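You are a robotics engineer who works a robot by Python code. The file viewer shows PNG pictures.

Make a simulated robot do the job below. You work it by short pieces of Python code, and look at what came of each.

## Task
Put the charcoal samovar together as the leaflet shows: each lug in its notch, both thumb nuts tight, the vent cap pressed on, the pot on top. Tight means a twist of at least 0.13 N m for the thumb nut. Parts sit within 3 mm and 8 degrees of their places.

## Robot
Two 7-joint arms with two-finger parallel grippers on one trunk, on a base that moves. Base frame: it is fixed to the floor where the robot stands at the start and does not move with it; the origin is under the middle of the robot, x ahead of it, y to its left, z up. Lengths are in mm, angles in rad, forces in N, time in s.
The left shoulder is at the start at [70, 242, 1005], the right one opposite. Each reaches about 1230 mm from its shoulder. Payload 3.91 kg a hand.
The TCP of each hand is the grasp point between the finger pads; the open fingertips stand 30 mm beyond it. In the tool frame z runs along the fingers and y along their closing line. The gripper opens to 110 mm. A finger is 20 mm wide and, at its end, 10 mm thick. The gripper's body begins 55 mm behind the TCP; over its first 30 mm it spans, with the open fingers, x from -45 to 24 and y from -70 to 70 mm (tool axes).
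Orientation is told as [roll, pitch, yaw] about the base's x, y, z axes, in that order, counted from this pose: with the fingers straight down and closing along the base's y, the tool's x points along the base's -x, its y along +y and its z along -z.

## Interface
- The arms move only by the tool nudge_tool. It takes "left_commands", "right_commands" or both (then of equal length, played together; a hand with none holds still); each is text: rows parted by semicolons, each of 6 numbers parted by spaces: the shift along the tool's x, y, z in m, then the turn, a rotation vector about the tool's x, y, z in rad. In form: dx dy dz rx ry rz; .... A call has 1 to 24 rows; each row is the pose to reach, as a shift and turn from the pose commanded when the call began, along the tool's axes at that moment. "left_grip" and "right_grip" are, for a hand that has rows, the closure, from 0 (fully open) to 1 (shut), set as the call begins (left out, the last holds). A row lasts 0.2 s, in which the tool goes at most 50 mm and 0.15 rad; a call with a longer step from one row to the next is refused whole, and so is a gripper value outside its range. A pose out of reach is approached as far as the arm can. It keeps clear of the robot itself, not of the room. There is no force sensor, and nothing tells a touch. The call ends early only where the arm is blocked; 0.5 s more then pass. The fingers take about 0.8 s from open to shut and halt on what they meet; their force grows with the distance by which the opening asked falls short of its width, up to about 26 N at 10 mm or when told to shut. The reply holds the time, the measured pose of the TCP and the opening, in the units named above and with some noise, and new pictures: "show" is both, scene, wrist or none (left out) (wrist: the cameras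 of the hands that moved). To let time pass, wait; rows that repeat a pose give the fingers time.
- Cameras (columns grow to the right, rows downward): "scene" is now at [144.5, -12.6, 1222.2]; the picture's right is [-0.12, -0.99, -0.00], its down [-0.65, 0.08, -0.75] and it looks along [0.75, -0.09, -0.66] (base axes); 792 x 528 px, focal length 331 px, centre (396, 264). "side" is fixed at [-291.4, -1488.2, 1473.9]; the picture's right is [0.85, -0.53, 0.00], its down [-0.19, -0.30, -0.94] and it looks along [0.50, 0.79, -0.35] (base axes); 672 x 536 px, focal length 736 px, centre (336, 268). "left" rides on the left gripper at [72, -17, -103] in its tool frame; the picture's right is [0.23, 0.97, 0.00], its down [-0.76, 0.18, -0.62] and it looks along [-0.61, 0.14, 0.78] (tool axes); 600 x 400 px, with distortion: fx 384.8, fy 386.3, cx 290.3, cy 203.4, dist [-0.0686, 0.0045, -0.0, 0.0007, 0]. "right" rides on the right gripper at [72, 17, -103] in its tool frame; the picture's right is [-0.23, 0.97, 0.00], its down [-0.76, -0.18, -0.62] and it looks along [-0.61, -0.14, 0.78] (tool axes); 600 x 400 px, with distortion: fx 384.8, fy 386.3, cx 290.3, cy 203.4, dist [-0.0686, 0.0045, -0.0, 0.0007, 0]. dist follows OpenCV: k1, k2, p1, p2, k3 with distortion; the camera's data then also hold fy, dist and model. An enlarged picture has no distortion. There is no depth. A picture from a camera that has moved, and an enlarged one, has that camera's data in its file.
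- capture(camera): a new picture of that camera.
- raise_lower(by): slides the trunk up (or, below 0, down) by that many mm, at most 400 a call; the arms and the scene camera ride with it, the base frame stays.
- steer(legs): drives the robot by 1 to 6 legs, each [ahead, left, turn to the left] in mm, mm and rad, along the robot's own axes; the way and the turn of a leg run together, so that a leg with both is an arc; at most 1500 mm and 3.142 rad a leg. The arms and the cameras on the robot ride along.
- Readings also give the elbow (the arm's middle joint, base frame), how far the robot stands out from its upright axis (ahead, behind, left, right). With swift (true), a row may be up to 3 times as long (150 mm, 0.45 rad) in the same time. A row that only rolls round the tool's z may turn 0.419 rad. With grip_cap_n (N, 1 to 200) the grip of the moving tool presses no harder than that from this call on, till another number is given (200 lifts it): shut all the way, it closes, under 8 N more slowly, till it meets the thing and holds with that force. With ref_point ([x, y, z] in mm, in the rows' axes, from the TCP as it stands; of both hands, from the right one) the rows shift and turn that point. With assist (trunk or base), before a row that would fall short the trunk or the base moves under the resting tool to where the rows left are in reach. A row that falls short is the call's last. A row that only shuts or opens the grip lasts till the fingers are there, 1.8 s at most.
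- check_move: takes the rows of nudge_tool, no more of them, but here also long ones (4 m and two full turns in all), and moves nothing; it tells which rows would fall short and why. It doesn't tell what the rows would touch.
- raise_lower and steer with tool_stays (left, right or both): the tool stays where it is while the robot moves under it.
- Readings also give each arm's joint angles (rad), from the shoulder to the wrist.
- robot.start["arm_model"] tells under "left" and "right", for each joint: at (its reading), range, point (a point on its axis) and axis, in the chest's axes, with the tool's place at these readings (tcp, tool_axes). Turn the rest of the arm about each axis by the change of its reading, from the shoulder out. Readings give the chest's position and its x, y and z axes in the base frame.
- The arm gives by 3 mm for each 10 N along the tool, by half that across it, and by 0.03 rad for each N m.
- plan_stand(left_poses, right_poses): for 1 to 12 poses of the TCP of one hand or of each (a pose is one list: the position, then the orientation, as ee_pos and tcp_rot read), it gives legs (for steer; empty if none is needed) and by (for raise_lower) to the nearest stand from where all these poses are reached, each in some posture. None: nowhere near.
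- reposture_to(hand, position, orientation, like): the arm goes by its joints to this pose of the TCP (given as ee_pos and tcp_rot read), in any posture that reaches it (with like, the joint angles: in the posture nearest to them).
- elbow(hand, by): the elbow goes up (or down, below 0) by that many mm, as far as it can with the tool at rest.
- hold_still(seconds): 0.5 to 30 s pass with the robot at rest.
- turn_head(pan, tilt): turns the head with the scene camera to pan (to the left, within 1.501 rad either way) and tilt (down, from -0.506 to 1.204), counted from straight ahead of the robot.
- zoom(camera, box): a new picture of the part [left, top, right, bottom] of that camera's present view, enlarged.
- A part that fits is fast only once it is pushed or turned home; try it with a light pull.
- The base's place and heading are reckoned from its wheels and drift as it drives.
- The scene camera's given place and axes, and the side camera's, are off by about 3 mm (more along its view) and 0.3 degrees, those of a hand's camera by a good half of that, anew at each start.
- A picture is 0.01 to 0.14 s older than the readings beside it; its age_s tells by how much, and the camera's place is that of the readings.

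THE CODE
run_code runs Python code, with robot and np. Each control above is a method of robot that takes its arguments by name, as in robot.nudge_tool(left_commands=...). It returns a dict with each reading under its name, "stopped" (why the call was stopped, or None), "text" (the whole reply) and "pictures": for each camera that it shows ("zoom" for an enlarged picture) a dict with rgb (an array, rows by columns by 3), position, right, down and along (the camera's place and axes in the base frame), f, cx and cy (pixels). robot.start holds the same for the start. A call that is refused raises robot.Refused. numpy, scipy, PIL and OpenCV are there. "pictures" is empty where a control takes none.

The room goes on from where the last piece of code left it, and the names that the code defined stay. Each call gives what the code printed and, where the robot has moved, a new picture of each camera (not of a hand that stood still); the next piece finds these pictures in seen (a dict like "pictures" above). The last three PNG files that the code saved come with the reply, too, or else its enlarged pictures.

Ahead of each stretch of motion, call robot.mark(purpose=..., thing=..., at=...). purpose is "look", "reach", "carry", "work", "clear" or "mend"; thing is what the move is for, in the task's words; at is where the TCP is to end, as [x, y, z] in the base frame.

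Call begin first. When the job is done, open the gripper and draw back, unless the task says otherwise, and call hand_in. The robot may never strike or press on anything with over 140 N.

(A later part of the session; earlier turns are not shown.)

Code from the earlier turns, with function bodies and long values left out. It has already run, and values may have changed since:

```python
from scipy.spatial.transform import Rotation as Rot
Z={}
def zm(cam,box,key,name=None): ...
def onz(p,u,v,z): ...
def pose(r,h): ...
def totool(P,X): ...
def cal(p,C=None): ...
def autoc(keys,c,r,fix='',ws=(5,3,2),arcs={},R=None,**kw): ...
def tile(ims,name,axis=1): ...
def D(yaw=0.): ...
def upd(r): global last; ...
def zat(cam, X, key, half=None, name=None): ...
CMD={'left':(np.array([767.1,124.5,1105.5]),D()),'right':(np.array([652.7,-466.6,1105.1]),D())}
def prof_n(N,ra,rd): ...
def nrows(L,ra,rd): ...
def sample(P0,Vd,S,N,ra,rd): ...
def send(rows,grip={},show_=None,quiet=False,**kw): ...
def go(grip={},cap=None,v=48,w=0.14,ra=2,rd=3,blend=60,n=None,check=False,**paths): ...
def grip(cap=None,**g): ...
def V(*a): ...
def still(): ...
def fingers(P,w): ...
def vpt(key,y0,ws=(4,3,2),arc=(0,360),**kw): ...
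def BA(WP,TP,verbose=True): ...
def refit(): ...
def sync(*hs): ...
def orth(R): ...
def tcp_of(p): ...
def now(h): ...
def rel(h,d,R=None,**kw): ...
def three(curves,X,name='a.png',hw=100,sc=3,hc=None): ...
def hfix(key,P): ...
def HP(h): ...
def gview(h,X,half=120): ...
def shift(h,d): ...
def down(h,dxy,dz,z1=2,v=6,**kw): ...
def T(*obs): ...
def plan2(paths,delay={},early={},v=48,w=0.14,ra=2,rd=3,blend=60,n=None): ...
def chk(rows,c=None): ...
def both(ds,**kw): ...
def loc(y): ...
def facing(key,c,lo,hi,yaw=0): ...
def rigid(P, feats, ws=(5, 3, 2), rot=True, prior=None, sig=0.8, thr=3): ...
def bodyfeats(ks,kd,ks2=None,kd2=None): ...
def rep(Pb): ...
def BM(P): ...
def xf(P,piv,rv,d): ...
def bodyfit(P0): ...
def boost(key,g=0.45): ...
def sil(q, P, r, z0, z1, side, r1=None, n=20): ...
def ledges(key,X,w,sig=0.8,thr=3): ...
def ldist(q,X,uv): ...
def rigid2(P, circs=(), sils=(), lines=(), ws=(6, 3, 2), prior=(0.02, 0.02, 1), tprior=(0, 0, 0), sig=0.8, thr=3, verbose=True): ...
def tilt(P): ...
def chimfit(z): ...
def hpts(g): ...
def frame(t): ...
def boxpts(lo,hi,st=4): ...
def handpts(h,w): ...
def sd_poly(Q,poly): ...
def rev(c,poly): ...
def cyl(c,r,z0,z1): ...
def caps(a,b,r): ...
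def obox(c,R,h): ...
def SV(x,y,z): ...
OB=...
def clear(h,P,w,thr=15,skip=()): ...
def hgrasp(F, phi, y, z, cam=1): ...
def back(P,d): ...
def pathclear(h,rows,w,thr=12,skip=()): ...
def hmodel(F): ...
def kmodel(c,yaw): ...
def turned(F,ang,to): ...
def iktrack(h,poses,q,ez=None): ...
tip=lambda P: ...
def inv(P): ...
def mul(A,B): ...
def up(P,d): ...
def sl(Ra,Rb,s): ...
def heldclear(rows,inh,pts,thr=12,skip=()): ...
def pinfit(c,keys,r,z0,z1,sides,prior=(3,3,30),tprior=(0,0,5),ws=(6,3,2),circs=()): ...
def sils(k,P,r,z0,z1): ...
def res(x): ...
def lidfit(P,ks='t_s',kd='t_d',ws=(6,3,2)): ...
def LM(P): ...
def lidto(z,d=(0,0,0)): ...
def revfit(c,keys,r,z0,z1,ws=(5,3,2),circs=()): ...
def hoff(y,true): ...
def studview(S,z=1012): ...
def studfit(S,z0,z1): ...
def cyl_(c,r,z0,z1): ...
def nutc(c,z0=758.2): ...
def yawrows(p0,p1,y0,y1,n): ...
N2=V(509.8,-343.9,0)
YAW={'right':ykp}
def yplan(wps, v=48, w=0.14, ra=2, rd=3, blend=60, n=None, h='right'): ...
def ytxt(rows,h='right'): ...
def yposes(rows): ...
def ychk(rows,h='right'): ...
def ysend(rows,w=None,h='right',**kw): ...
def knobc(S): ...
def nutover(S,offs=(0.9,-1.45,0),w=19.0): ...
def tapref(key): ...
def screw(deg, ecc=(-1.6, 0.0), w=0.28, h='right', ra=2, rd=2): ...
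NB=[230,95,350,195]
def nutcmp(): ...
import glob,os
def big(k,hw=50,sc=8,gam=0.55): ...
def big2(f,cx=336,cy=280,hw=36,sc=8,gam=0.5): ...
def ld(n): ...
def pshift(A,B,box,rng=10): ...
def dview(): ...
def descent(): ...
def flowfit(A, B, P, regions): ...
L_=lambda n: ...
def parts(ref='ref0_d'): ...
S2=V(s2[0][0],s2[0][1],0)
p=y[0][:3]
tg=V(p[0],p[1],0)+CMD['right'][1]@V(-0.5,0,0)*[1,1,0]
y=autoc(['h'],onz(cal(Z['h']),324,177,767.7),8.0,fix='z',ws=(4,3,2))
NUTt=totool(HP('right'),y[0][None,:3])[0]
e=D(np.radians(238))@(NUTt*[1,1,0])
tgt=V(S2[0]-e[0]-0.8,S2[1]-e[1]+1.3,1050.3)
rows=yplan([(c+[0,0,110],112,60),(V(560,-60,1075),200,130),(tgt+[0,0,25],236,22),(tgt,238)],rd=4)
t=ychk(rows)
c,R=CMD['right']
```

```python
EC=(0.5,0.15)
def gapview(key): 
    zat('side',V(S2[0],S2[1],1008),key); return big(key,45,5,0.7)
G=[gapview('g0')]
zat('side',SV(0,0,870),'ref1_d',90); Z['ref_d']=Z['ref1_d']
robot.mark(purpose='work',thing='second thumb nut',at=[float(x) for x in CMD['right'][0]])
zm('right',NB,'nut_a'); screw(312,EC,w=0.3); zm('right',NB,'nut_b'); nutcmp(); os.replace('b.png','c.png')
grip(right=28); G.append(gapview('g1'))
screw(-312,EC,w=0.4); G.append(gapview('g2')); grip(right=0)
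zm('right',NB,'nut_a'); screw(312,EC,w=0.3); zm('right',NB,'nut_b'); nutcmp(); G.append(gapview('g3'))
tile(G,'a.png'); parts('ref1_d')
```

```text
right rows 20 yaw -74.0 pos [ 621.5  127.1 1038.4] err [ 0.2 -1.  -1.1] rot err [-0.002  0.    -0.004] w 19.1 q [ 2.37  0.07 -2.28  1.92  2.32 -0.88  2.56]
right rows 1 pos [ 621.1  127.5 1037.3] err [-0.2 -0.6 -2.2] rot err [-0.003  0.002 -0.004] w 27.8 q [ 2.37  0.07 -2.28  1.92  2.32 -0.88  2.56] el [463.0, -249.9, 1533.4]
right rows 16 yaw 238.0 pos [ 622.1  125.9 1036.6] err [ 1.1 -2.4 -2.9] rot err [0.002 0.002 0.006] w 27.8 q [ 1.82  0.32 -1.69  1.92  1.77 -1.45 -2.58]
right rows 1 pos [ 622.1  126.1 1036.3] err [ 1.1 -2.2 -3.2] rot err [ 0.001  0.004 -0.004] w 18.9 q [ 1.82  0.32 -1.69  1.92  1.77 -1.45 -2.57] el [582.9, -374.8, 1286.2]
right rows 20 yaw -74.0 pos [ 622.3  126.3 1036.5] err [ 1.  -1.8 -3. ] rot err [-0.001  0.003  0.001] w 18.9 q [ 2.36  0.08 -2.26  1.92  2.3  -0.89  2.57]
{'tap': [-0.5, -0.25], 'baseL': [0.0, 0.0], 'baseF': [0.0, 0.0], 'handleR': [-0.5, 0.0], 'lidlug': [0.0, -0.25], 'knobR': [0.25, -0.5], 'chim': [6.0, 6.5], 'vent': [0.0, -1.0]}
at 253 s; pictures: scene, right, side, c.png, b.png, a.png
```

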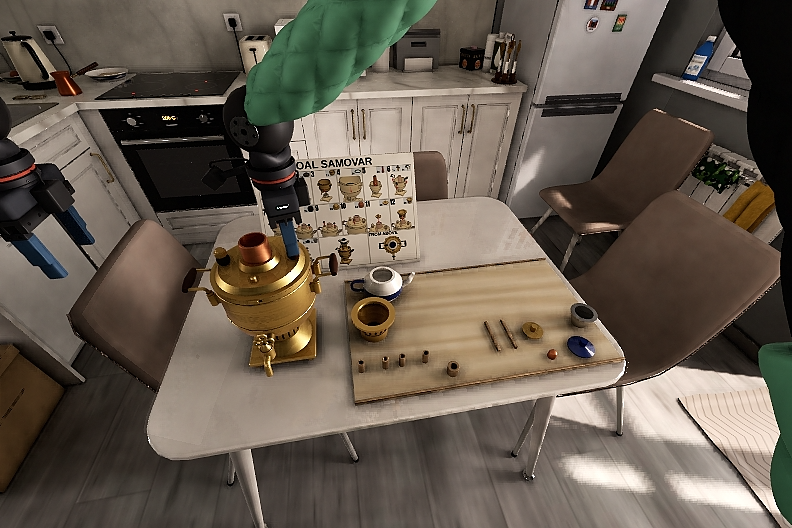

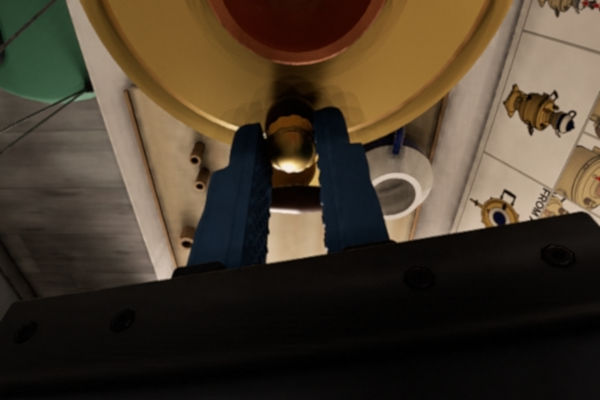

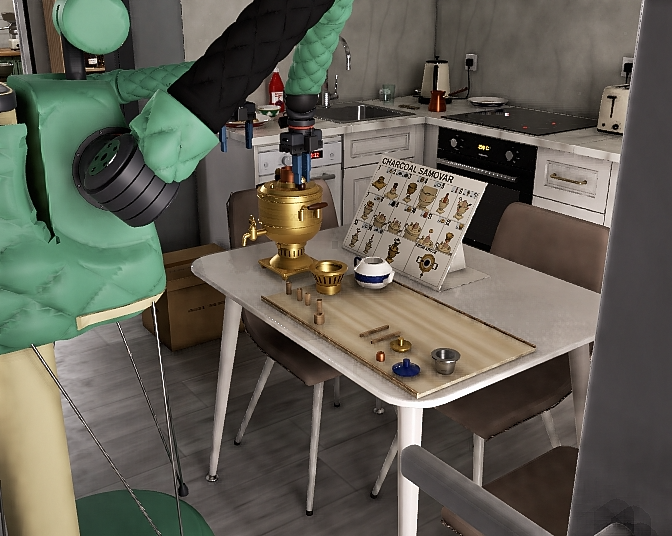

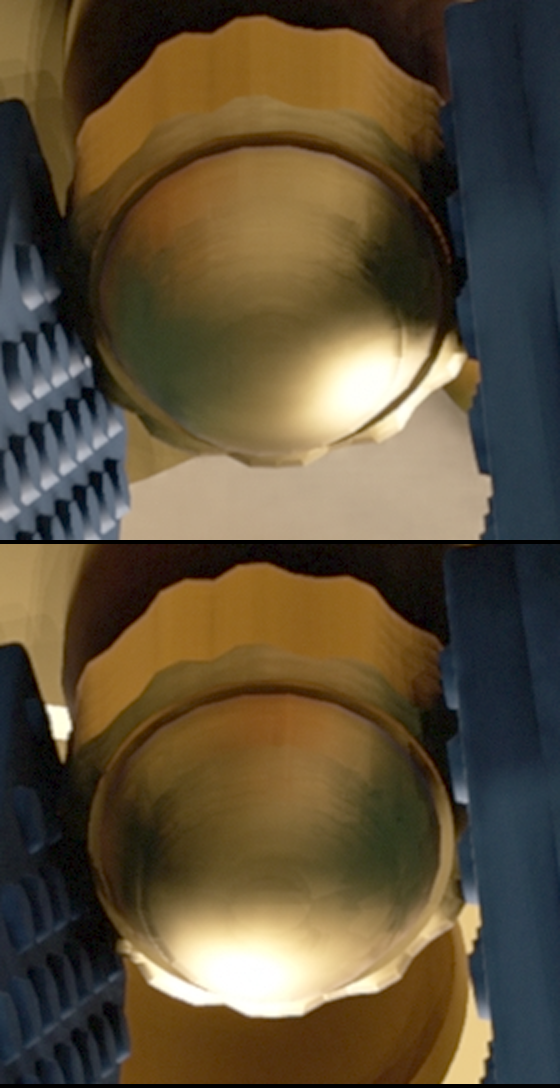

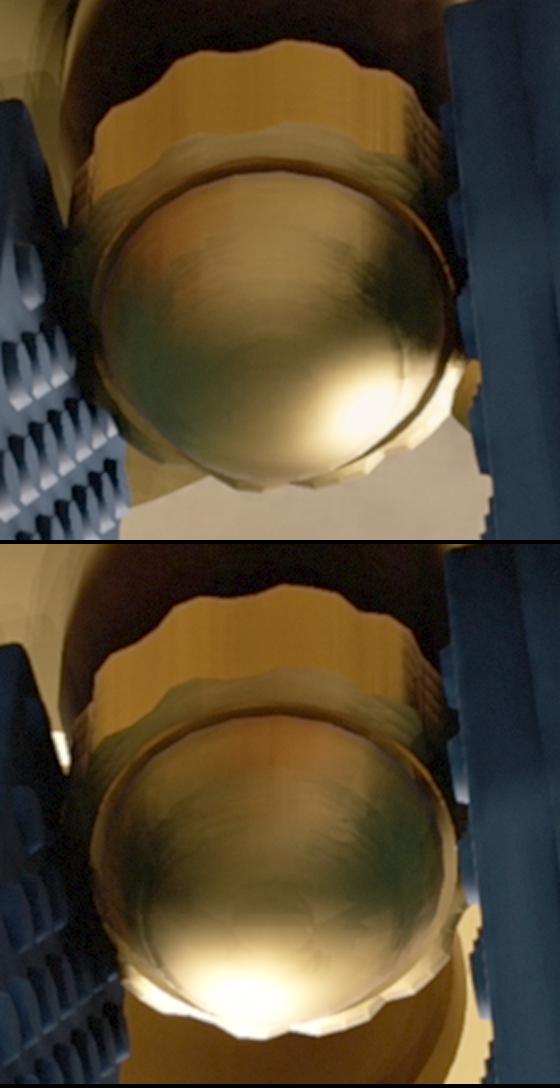

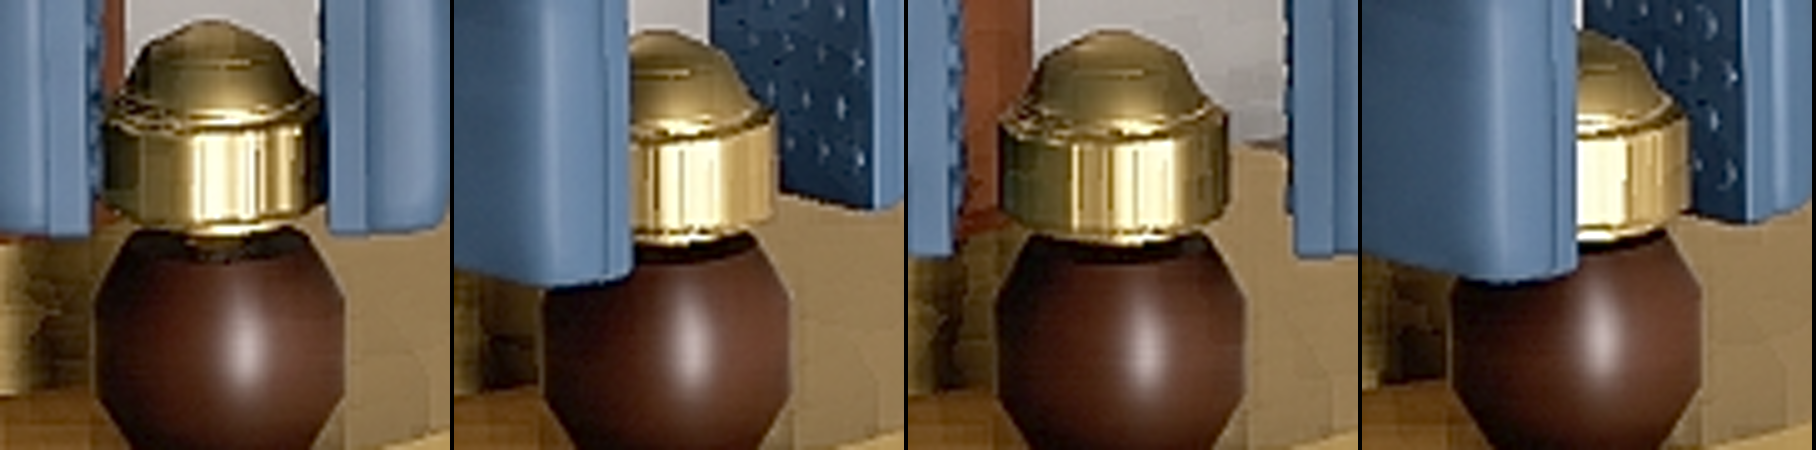

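```python
def screw(deg,ecc=(-1.6,0.0),w=0.28,h='right',ra=2,rd=2,dz=0.):
    a=np.radians(deg); N=nrows(abs(a)/w,ra,rd); s=np.cumsum(prof_n(N,ra,rd)); s=s/s[-1]*a
    txt='; '.join('0 0 %.5f 0 0 %.5f'%(dz/1000,x) for x in s)
    c,R=CMD[h]; e=V(ecc[0],ecc[1],0); axis=c+R@e
    kw={'ref_point':[float(ecc[0]),float(ecc[1]),0.]} if np.hypot(*ecc)>0 else {}
    r=upd(robot.nudge_tool(**{h+'_commands':txt},**kw))
    YAW[h]-=a; R2=D(YAW[h]); CMD[h]=(axis-R2@e-V(0,0,dz),R2); P=pose(r,h)
    print(h,'rows',N,'yaw',round(np.degrees(YAW[h]),1),'pos',P[0],'err',(P[0]-CMD[h][0]).round(1),'rot err',Rot.from_matrix(P[1]@CMD[h][1].T).as_rotvec().round(4),'w',r[h+'_gripper_width'],'q',np.round(r[h+'_joint angles'],2))
    if r.get('stopped'): print('STOPPED:',r['stopped']); print(r['text'])
    return r
cap_=lambda: np.asarray(robot.capture(camera='right')['pictures']['right']['rgb']).copy()
G=[]; END={}
for k in (3,4):
    grip(right=28); screw(-312,EC,w=0.4); G.append(gapview('g2')); grip(right=0)
    zm('right',NB,'nut_a'); screw(312,EC,w=0.3,dz=0.75); zm('right',NB,'nut_b'); nutcmp(); G.append(gapview('g3')); END[k]=cap_()
    if k==3: os.replace('b.png','c.png')
tile(G,'a.png'); parts('ref1_d')
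```

```text
right rows 1 pos [ 622.3  126.  1036.8] err [ 1.  -2.1 -2.7] rot err [-0.003  0.002  0.003] w 27.9 q [ 2.36  0.08 -2.26  1.92  2.3  -0.89  2.57] el [469.7, -256.9, 1526.1]
right rows 16 yaw 238.0 pos [ 622.5  126.7 1037. ] err [ 1.5 -1.6 -2.5] rot err [0.004 0.    0.002] w 27.9 q [ 1.81  0.32 -1.68  1.92  1.77 -1.46 -2.57]
right rows 1 pos [ 621.4  125.4 1037. ] err [ 0.4 -2.9 -2.5] rot err [0.002 0.001 0.002] w 18.8 q [ 1.81  0.32 -1.68  1.92  1.77 -1.46 -2.57] el [582.8, -375.2, 1281.3]
right rows 20 yaw -74.0 pos [ 620.8  127.9 1036.2] err [-0.5 -0.2 -2.5] rot err [ 0.001  0.004 -0.001] w 18.8 q [ 2.34  0.09 -2.25  1.92  2.28 -0.9   2.59]
right rows 1 pos [ 620.8  128.  1036.4] err [-0.5 -0.1 -2.3] rot err [ 0.     0.006 -0.003] w 27.6 q [ 2.34  0.09 -2.25  1.92  2.28 -0.9   2.59] el [473.3, -265.3, 1519.5]
right rows 16 yaw 238.0 pos [ 621.6  127.  1036.9] err [ 0.6 -1.3 -1.8] rot err [-0.003  0.003  0.005] w 27.6 q [ 1.81  0.31 -1.68  1.92  1.77 -1.46 -2.57]
right rows 1 pos [ 621.7  127.2 1037.4] err [ 0.7 -1.1 -1.3] rot err [-0.004  0.005  0.005] w 18.8 q [ 1.81  0.31 -1.68  1.92  1.77 -1.46 -2.57] el [580.7, -375.1, 1281.5]
right rows 20 yaw -74.0 pos [ 620.7  126.1 1036.5] err [-0.6 -2.  -1.5] rot err [-0.001 -0.    -0.004] w 17.6 q [ 2.33  0.1  -2.23  1.92  2.25 -0.92  2.62]
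{'tap': [-0.5, -0.25], 'baseL': [0.0, 0.0], 'baseF': [0.0, 0.0], 'handleR': [-0.75, 0.0], 'lidlug': [0.0, 0.0], 'knobR': [-0.75, 1.0], 'chim': [5.5, 8.25], 'vent': [0.0, -0.25]}
at 272 s; pictures: scene, side, c.png, b.png, a.png
```

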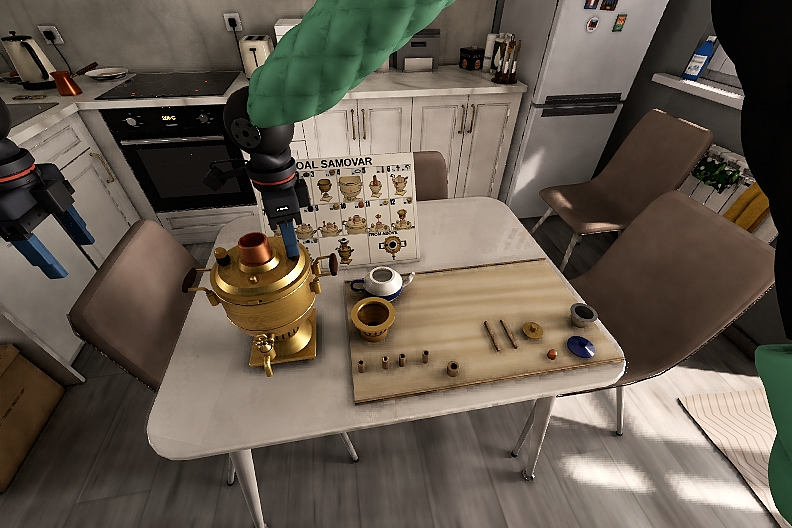

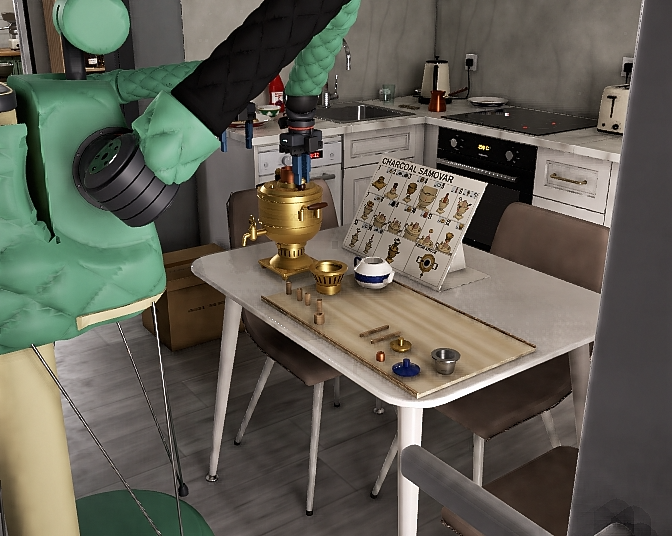

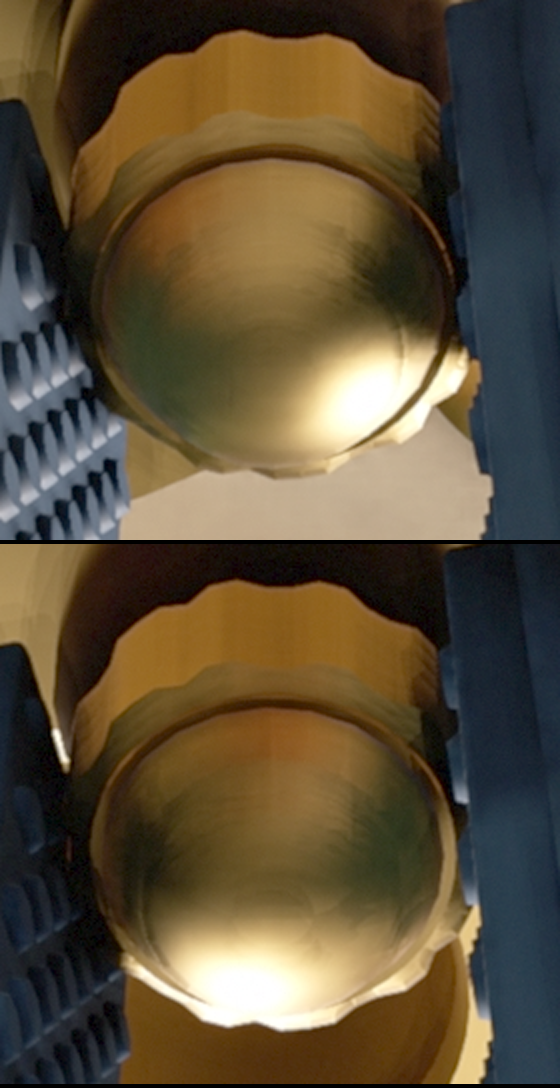

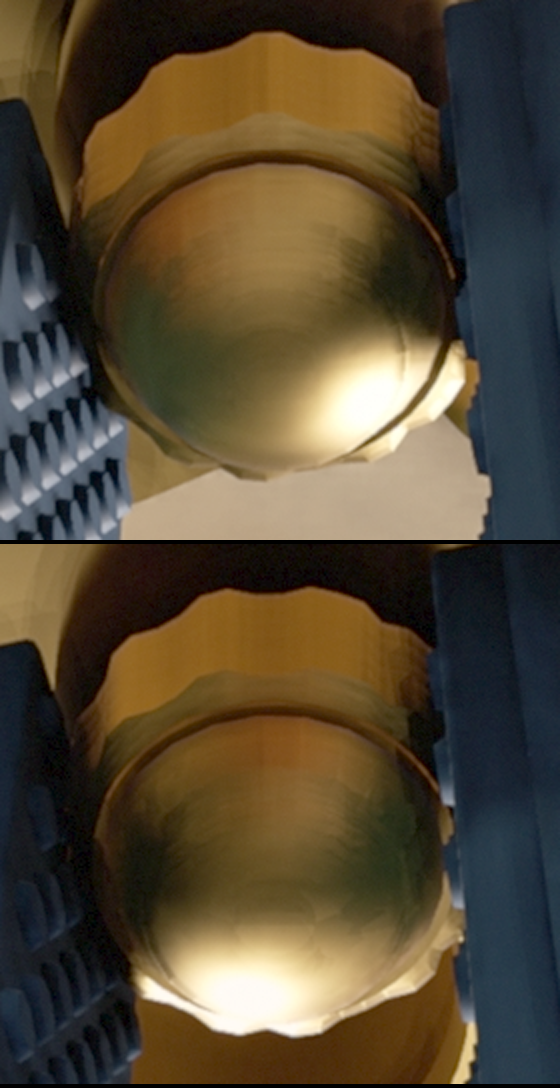

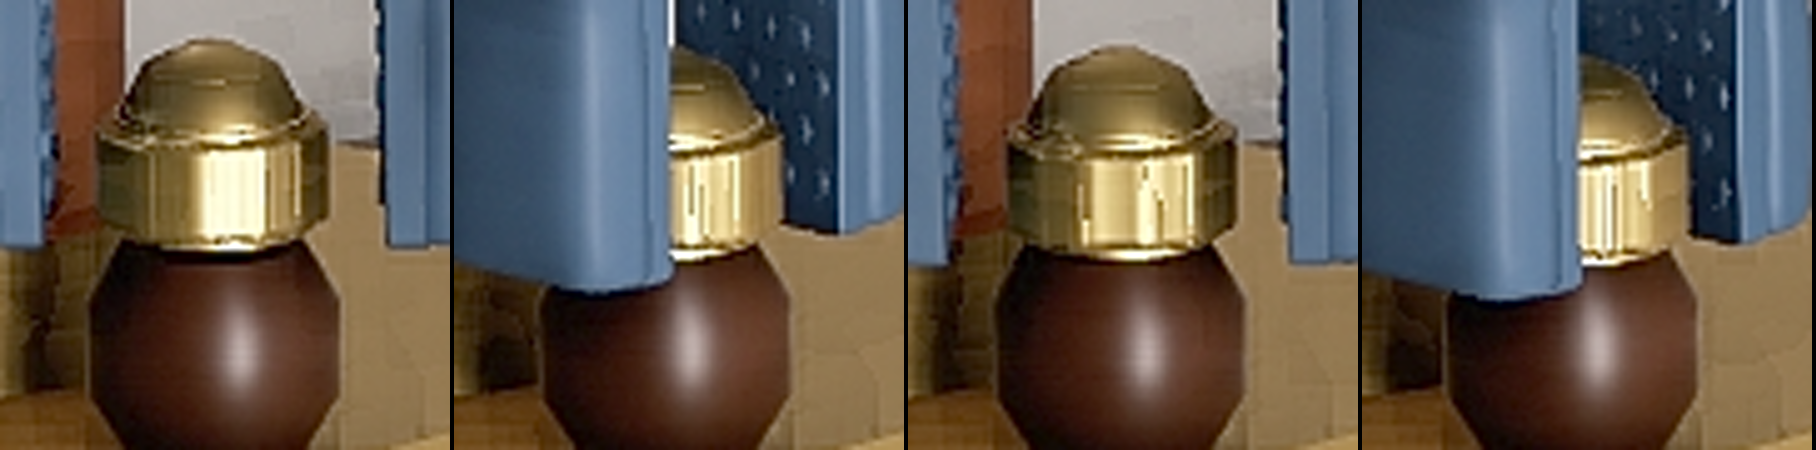

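```python
regE=[((2,2,70,95),0),((60,100,125,275),750),((130,95,175,270),760),((440,100,520,225),790),((520,10,595,205),830)]
print(flowfit(END[3],END[4],CMD['right'],regE))
tile([END[3],END[4]],'a.png')
```

```text
(array([-0.12, -2.78, -2.65, -0.03, -0.16, -0.66]), 0.1)
at 272 s; pictures: a.png
```

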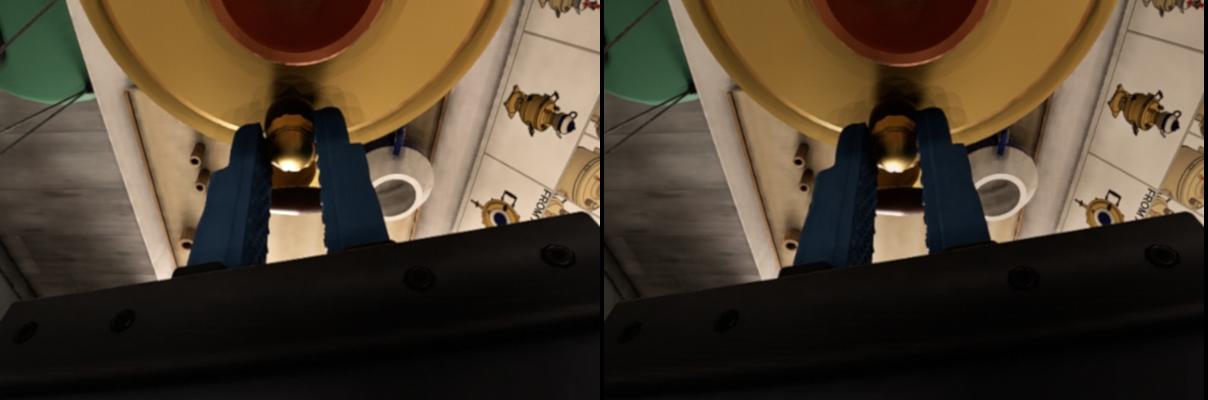

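```python
grip(right=28); screw(-315,EC,w=0.4); G=[gapview('g2')]; grip(right=0)
zm('right',NB,'nut_a'); screw(150,EC,w=0.25,dz=0.4); zm('right',NB,'nut_b'); nutcmp(); G.append(gapview('g3'))
tile(G,'a.png'); parts('ref1_d')
```

```text
right rows 1 pos [ 620.7  126.3 1036.9] err [-0.6 -1.8 -1.1] rot err [-0.002  0.002 -0.004] w 27.7 q [ 2.33  0.1  -2.23  1.92  2.25 -0.92  2.62] el [475.8, -271.1, 1515.5]
right rows 16 yaw 241.0 pos [ 620.6  126.1 1037. ] err [-0.4 -2.2 -1. ] rot err [-0.004  0.003 -0.   ] w 27.7 q [ 1.8   0.32 -1.67  1.92  1.76 -1.47 -2.62]
right rows 1 pos [ 620.7  126.1 1036.5] err [-0.3 -2.2 -1.5] rot err [ 0.002  0.004 -0.001] w 17.4 q [ 1.8   0.32 -1.67  1.92  1.76 -1.47 -2.62] el [581.1, -375.9, 1272.1]
right rows 13 yaw 91.0 pos [ 621.4  127.1 1035.3] err [-0.1 -2.  -2.3] rot err [0.005 0.    0.005] w 17.6 q [ 1.97  0.28 -1.86  1.92  1.88 -1.28 -0.05]
{'tap': [-0.5, -0.25], 'baseL': [0.0, 0.0], 'baseF': [0.0, 0.0], 'handleR': [-0.75, 0.0], 'lidlug': [0.0, 0.0], 'knobR': [1.0, 3.75], 'chim': [9.5, 7.75], 'vent': [0.5, -0.25]}
at 279 s; pictures: scene, right, side, b.png, a.png
```

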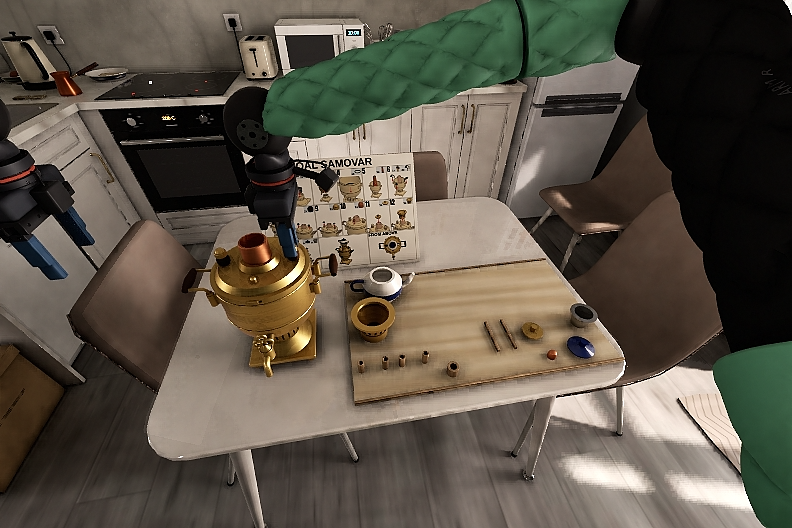

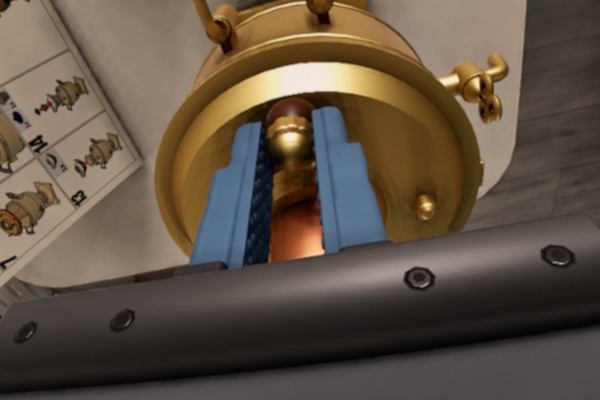

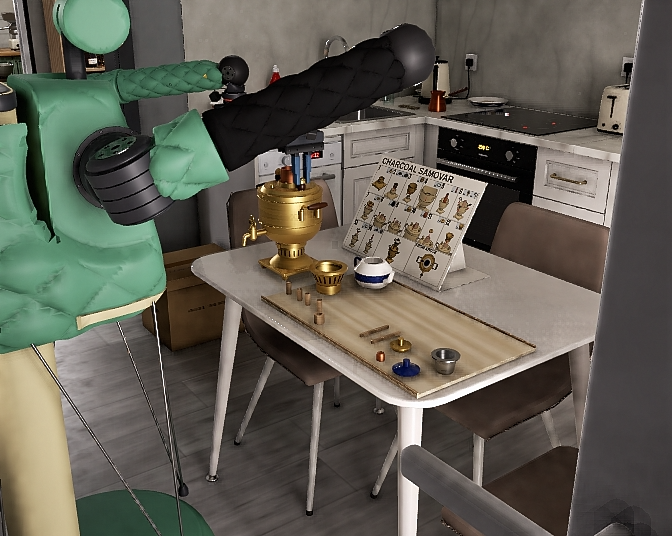

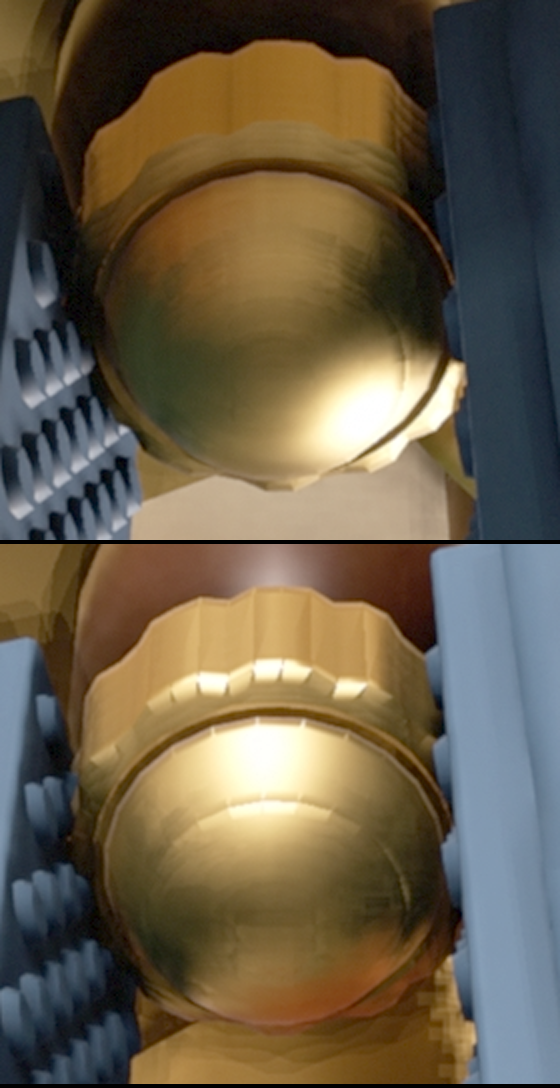

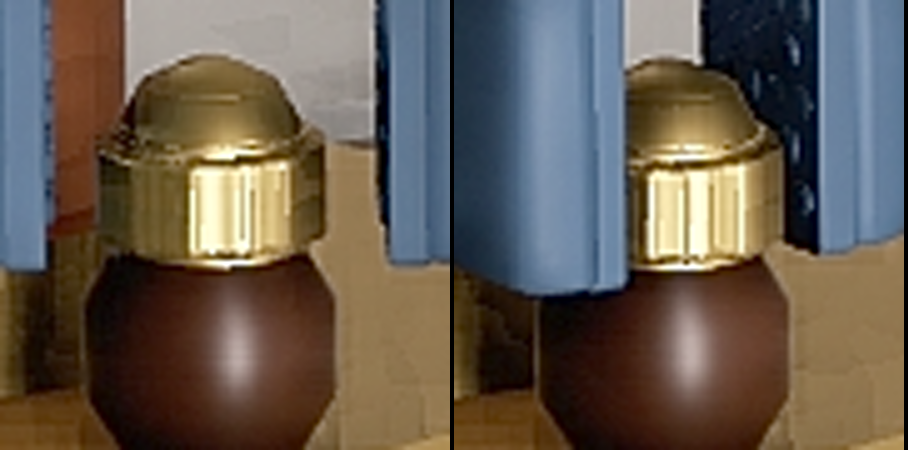

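```python
Z['nut_a']=Z['nut_b']; screw(45,EC,w=0.12); zm('right',NB,'nut_b'); nutcmp(); parts('ref1_d')
```

```text
right rows 9 yaw 46.0 pos [ 621.4  127.  1035.3] err [-0.4 -1.9 -2.3] rot err [-0.001  0.001  0.001] w 17.7 q [ 2.05  0.26 -1.94  1.92  1.95 -1.2   0.7 ]
{'tap': [-1.75, -1.0], 'baseL': [0.0, 0.0], 'baseF': [0.0, 0.0], 'handleR': [-2.5, 0.25], 'lidlug': [-0.25, -0.25], 'knobR': [-1.5, 1.75], 'chim': [1.0, 8.5], 'vent': [0.5, -0.5]}
at 282 s; pictures: scene, right, side, b.png
```

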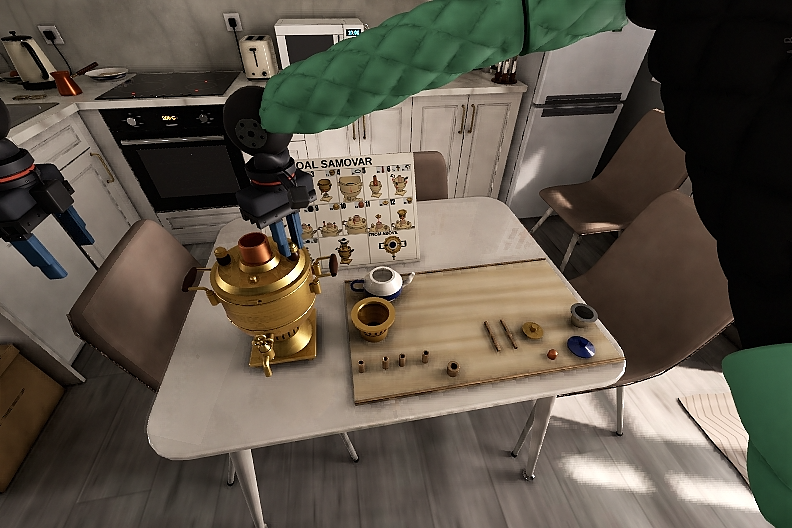

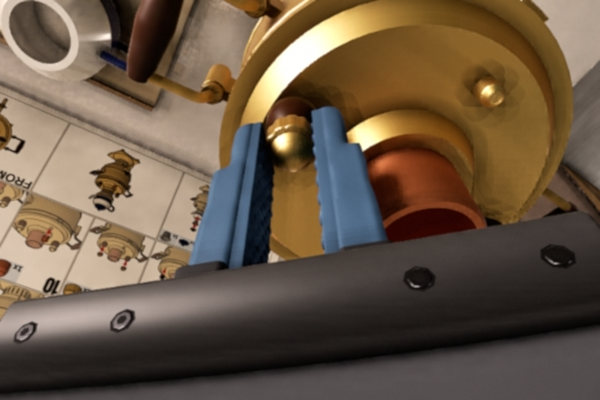

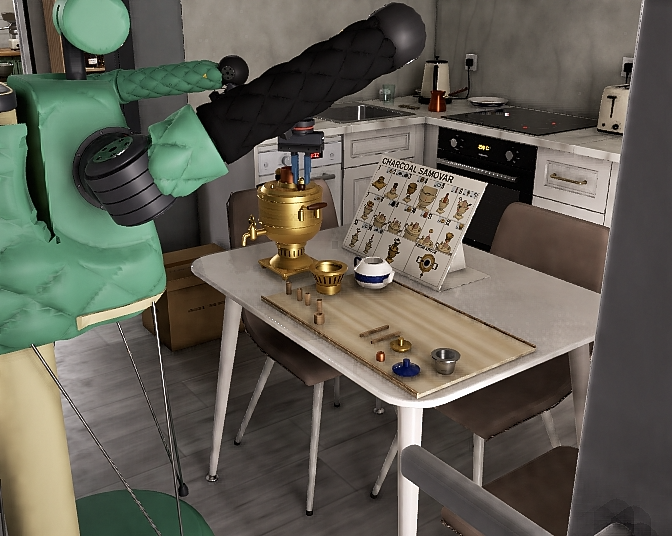

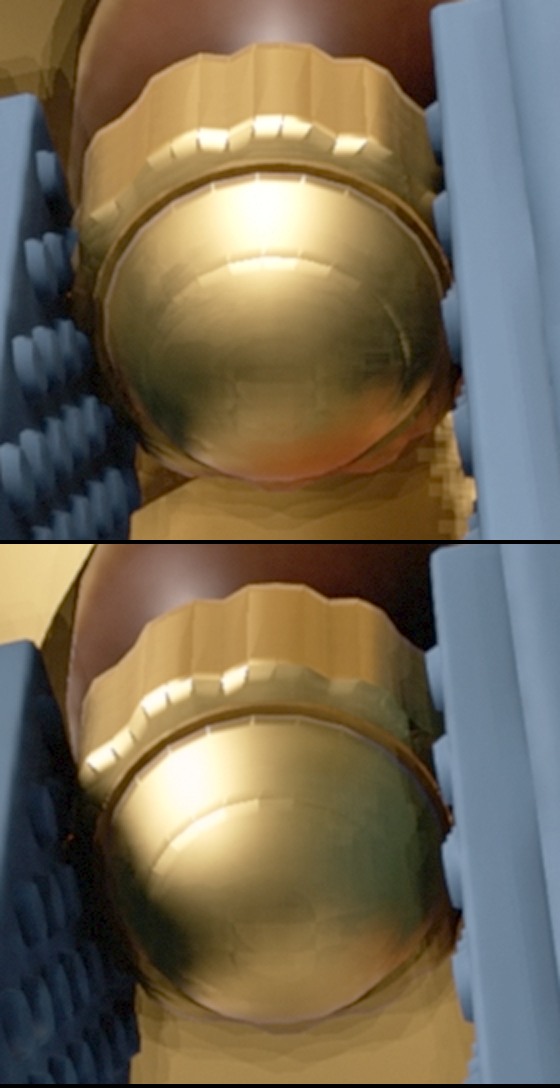

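```python
Z['nut_a']=Z['nut_b']; screw(20,EC,w=0.08); zm('right',NB,'nut_b'); nutcmp(); parts('ref1_d')
```

```text
right rows 7 yaw 26.0 pos [ 621.8  126.8 1035.3] err [-0.1 -1.9 -2.3] rot err [0.003 0.005 0.004] w 17.7 q [ 2.09  0.24 -1.98  1.92  1.98 -1.17  1.03]
{'tap': [-2.0, -1.75], 'baseL': [0.0, 0.0], 'baseF': [0.0, 0.0], 'handleR': [-3.0, 0.5], 'lidlug': [0.0, -1.0], 'knobR': [-1.75, 1.75], 'chim': [8.0, 6.75], 'vent': [0.75, -1.0]}
at 283 s; pictures: scene, right, side, b.png
```

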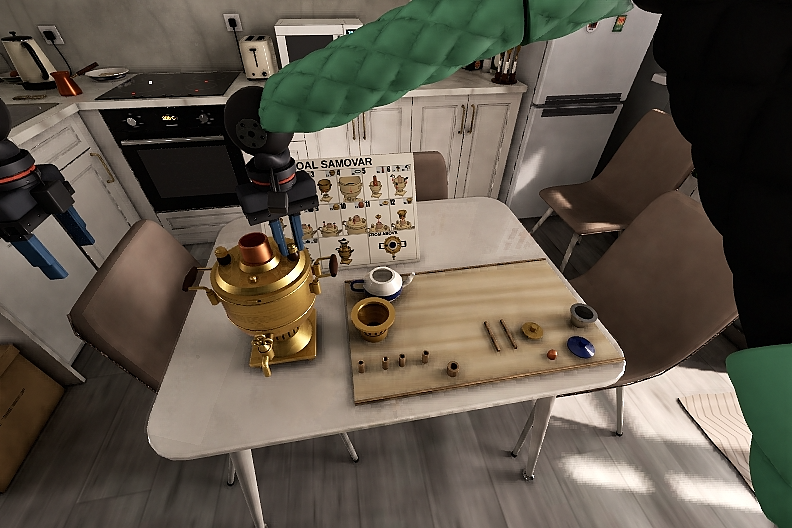

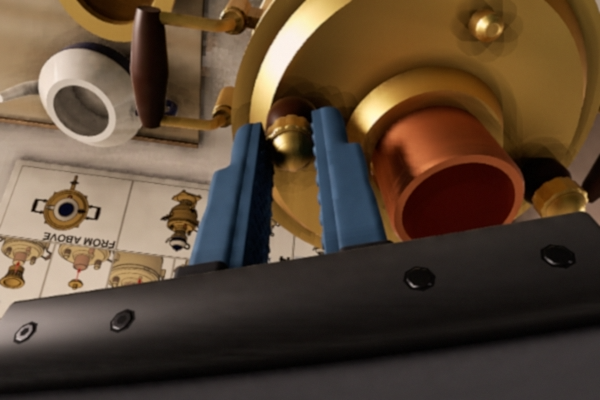

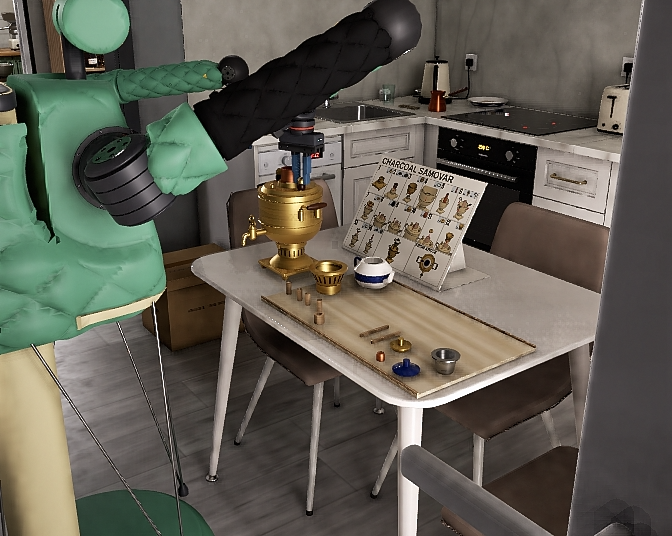

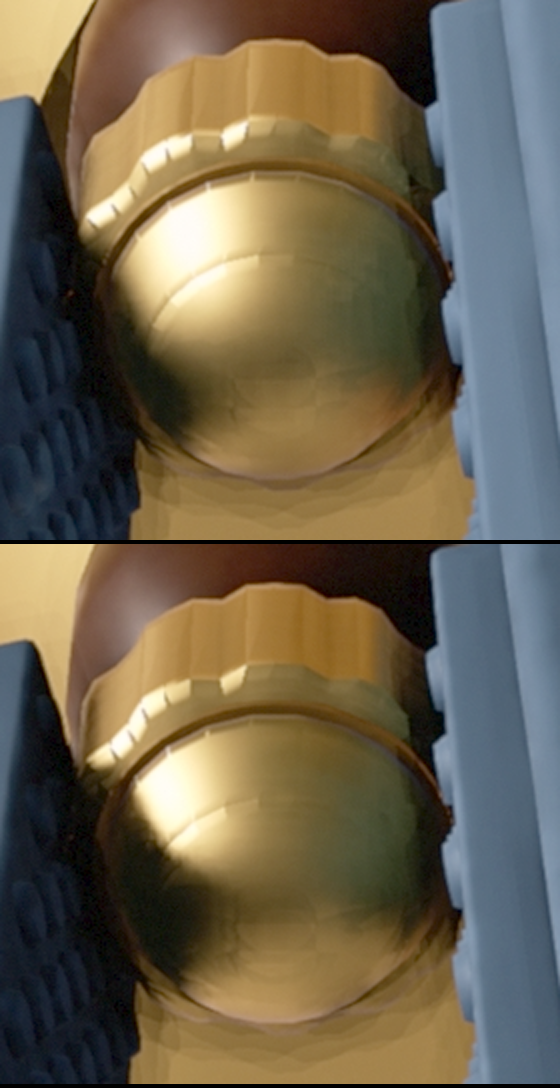

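```python
Z['nut_a']=Z['nut_b']; screw(18,EC,w=0.08); zm('right',NB,'nut_b'); nutcmp(); parts('ref1_d'); dview()
```

```text
right rows 6 yaw 8.0 pos [ 621.6  126.7 1035.3] err [-0.3 -1.9 -2.3] rot err [0.002 0.006 0.008] w 17.7 q [ 2.12  0.23 -2.02  1.92  2.01 -1.13  1.32]
{'tap': [-2.5, -2.25], 'baseL': [0.0, 0.0], 'baseF': [0.0, 0.0], 'handleR': [-3.75, 0.5], 'lidlug': [-0.5, -1.75], 'knobR': [-2.25, 0.75], 'chim': [-14.0, 14.0], 'vent': [0.75, -1.25]}
at 285 s; pictures: scene, right, side, b.png, a.png
```

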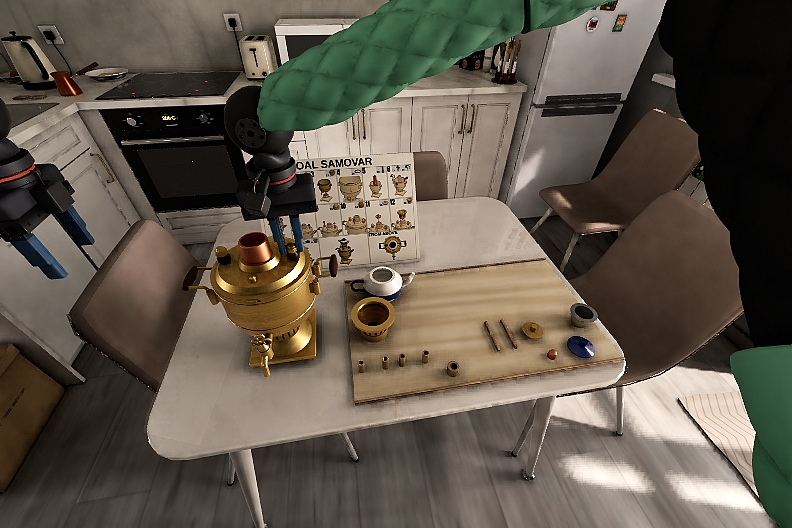

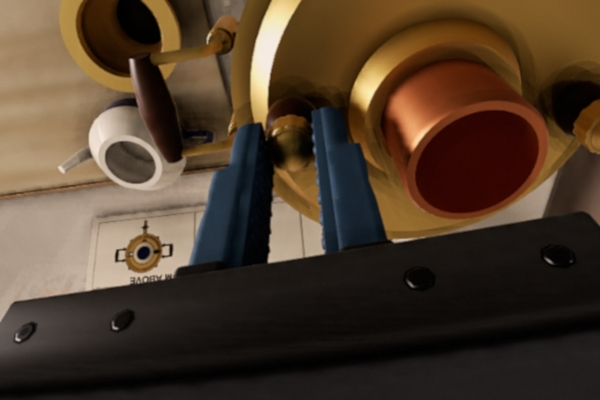

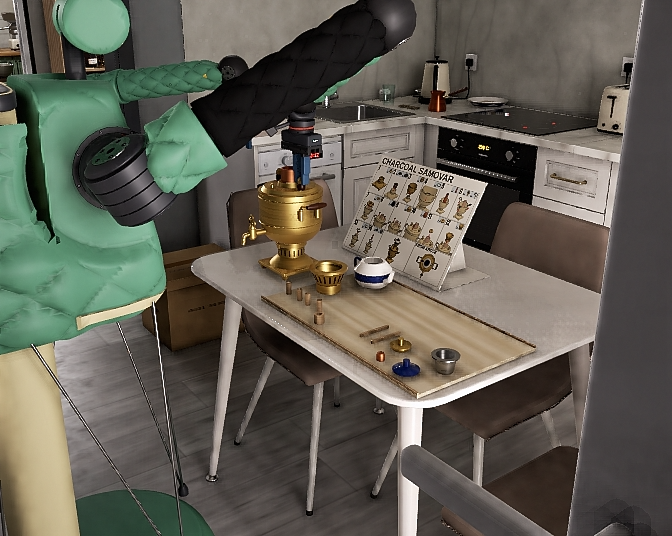

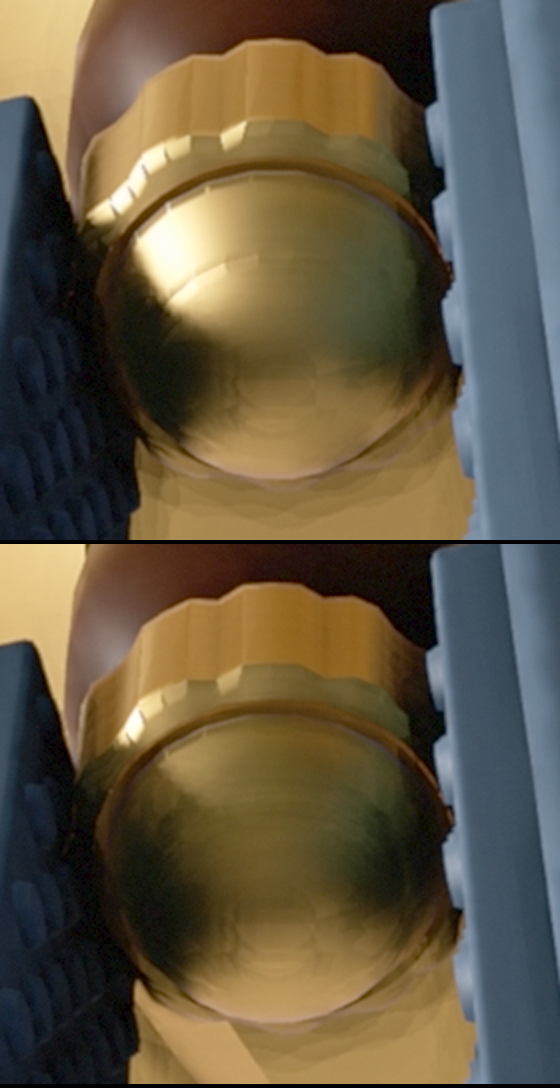

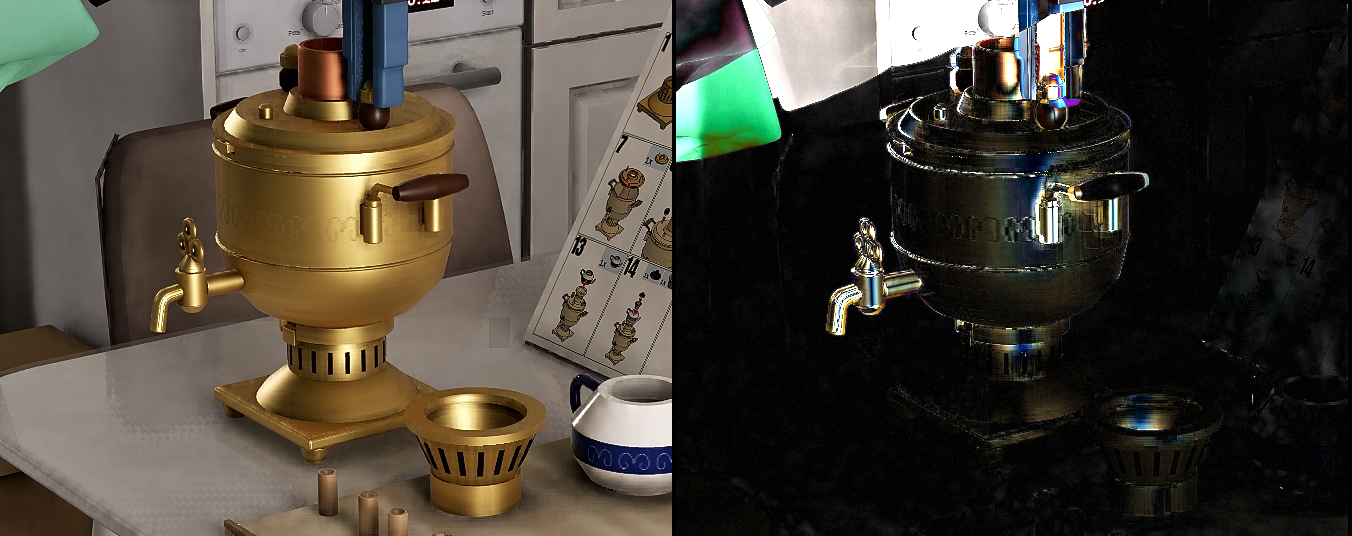

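```python
Z['nut_a']=Z['nut_b']; screw(16,EC,w=0.08); zm('right',NB,'nut_b'); nutcmp(); parts('ref1_d')
zat('scene',SV(-35,0,835),'lug_s',45); zat('side',SV(-35,0,835),'lug_d')
tile([big('lug_s',130,2,0.8),big('lug_d',65,4,0.8)],'a.png')
```

```text
right rows 6 yaw -8.0 pos [ 621.6  126.9 1034.3] err [-0.2 -1.5 -3.3] rot err [0.002 0.002 0.007] w 17.8 q [ 2.15  0.22 -2.05  1.92  2.04 -1.1   1.59]
{'tap': [-2.75, -2.25], 'baseL': [0.0, 0.0], 'baseF': [0.0, 0.0], 'handleR': [-4.0, 0.75], 'lidlug': [-0.75, -1.75], 'knobR': [-1.75, 0.75], 'chim': [14.0, 4.0], 'vent': [0.75, -1.25]}
at 286 s; pictures: scene, right, side, b.png, a.png
```

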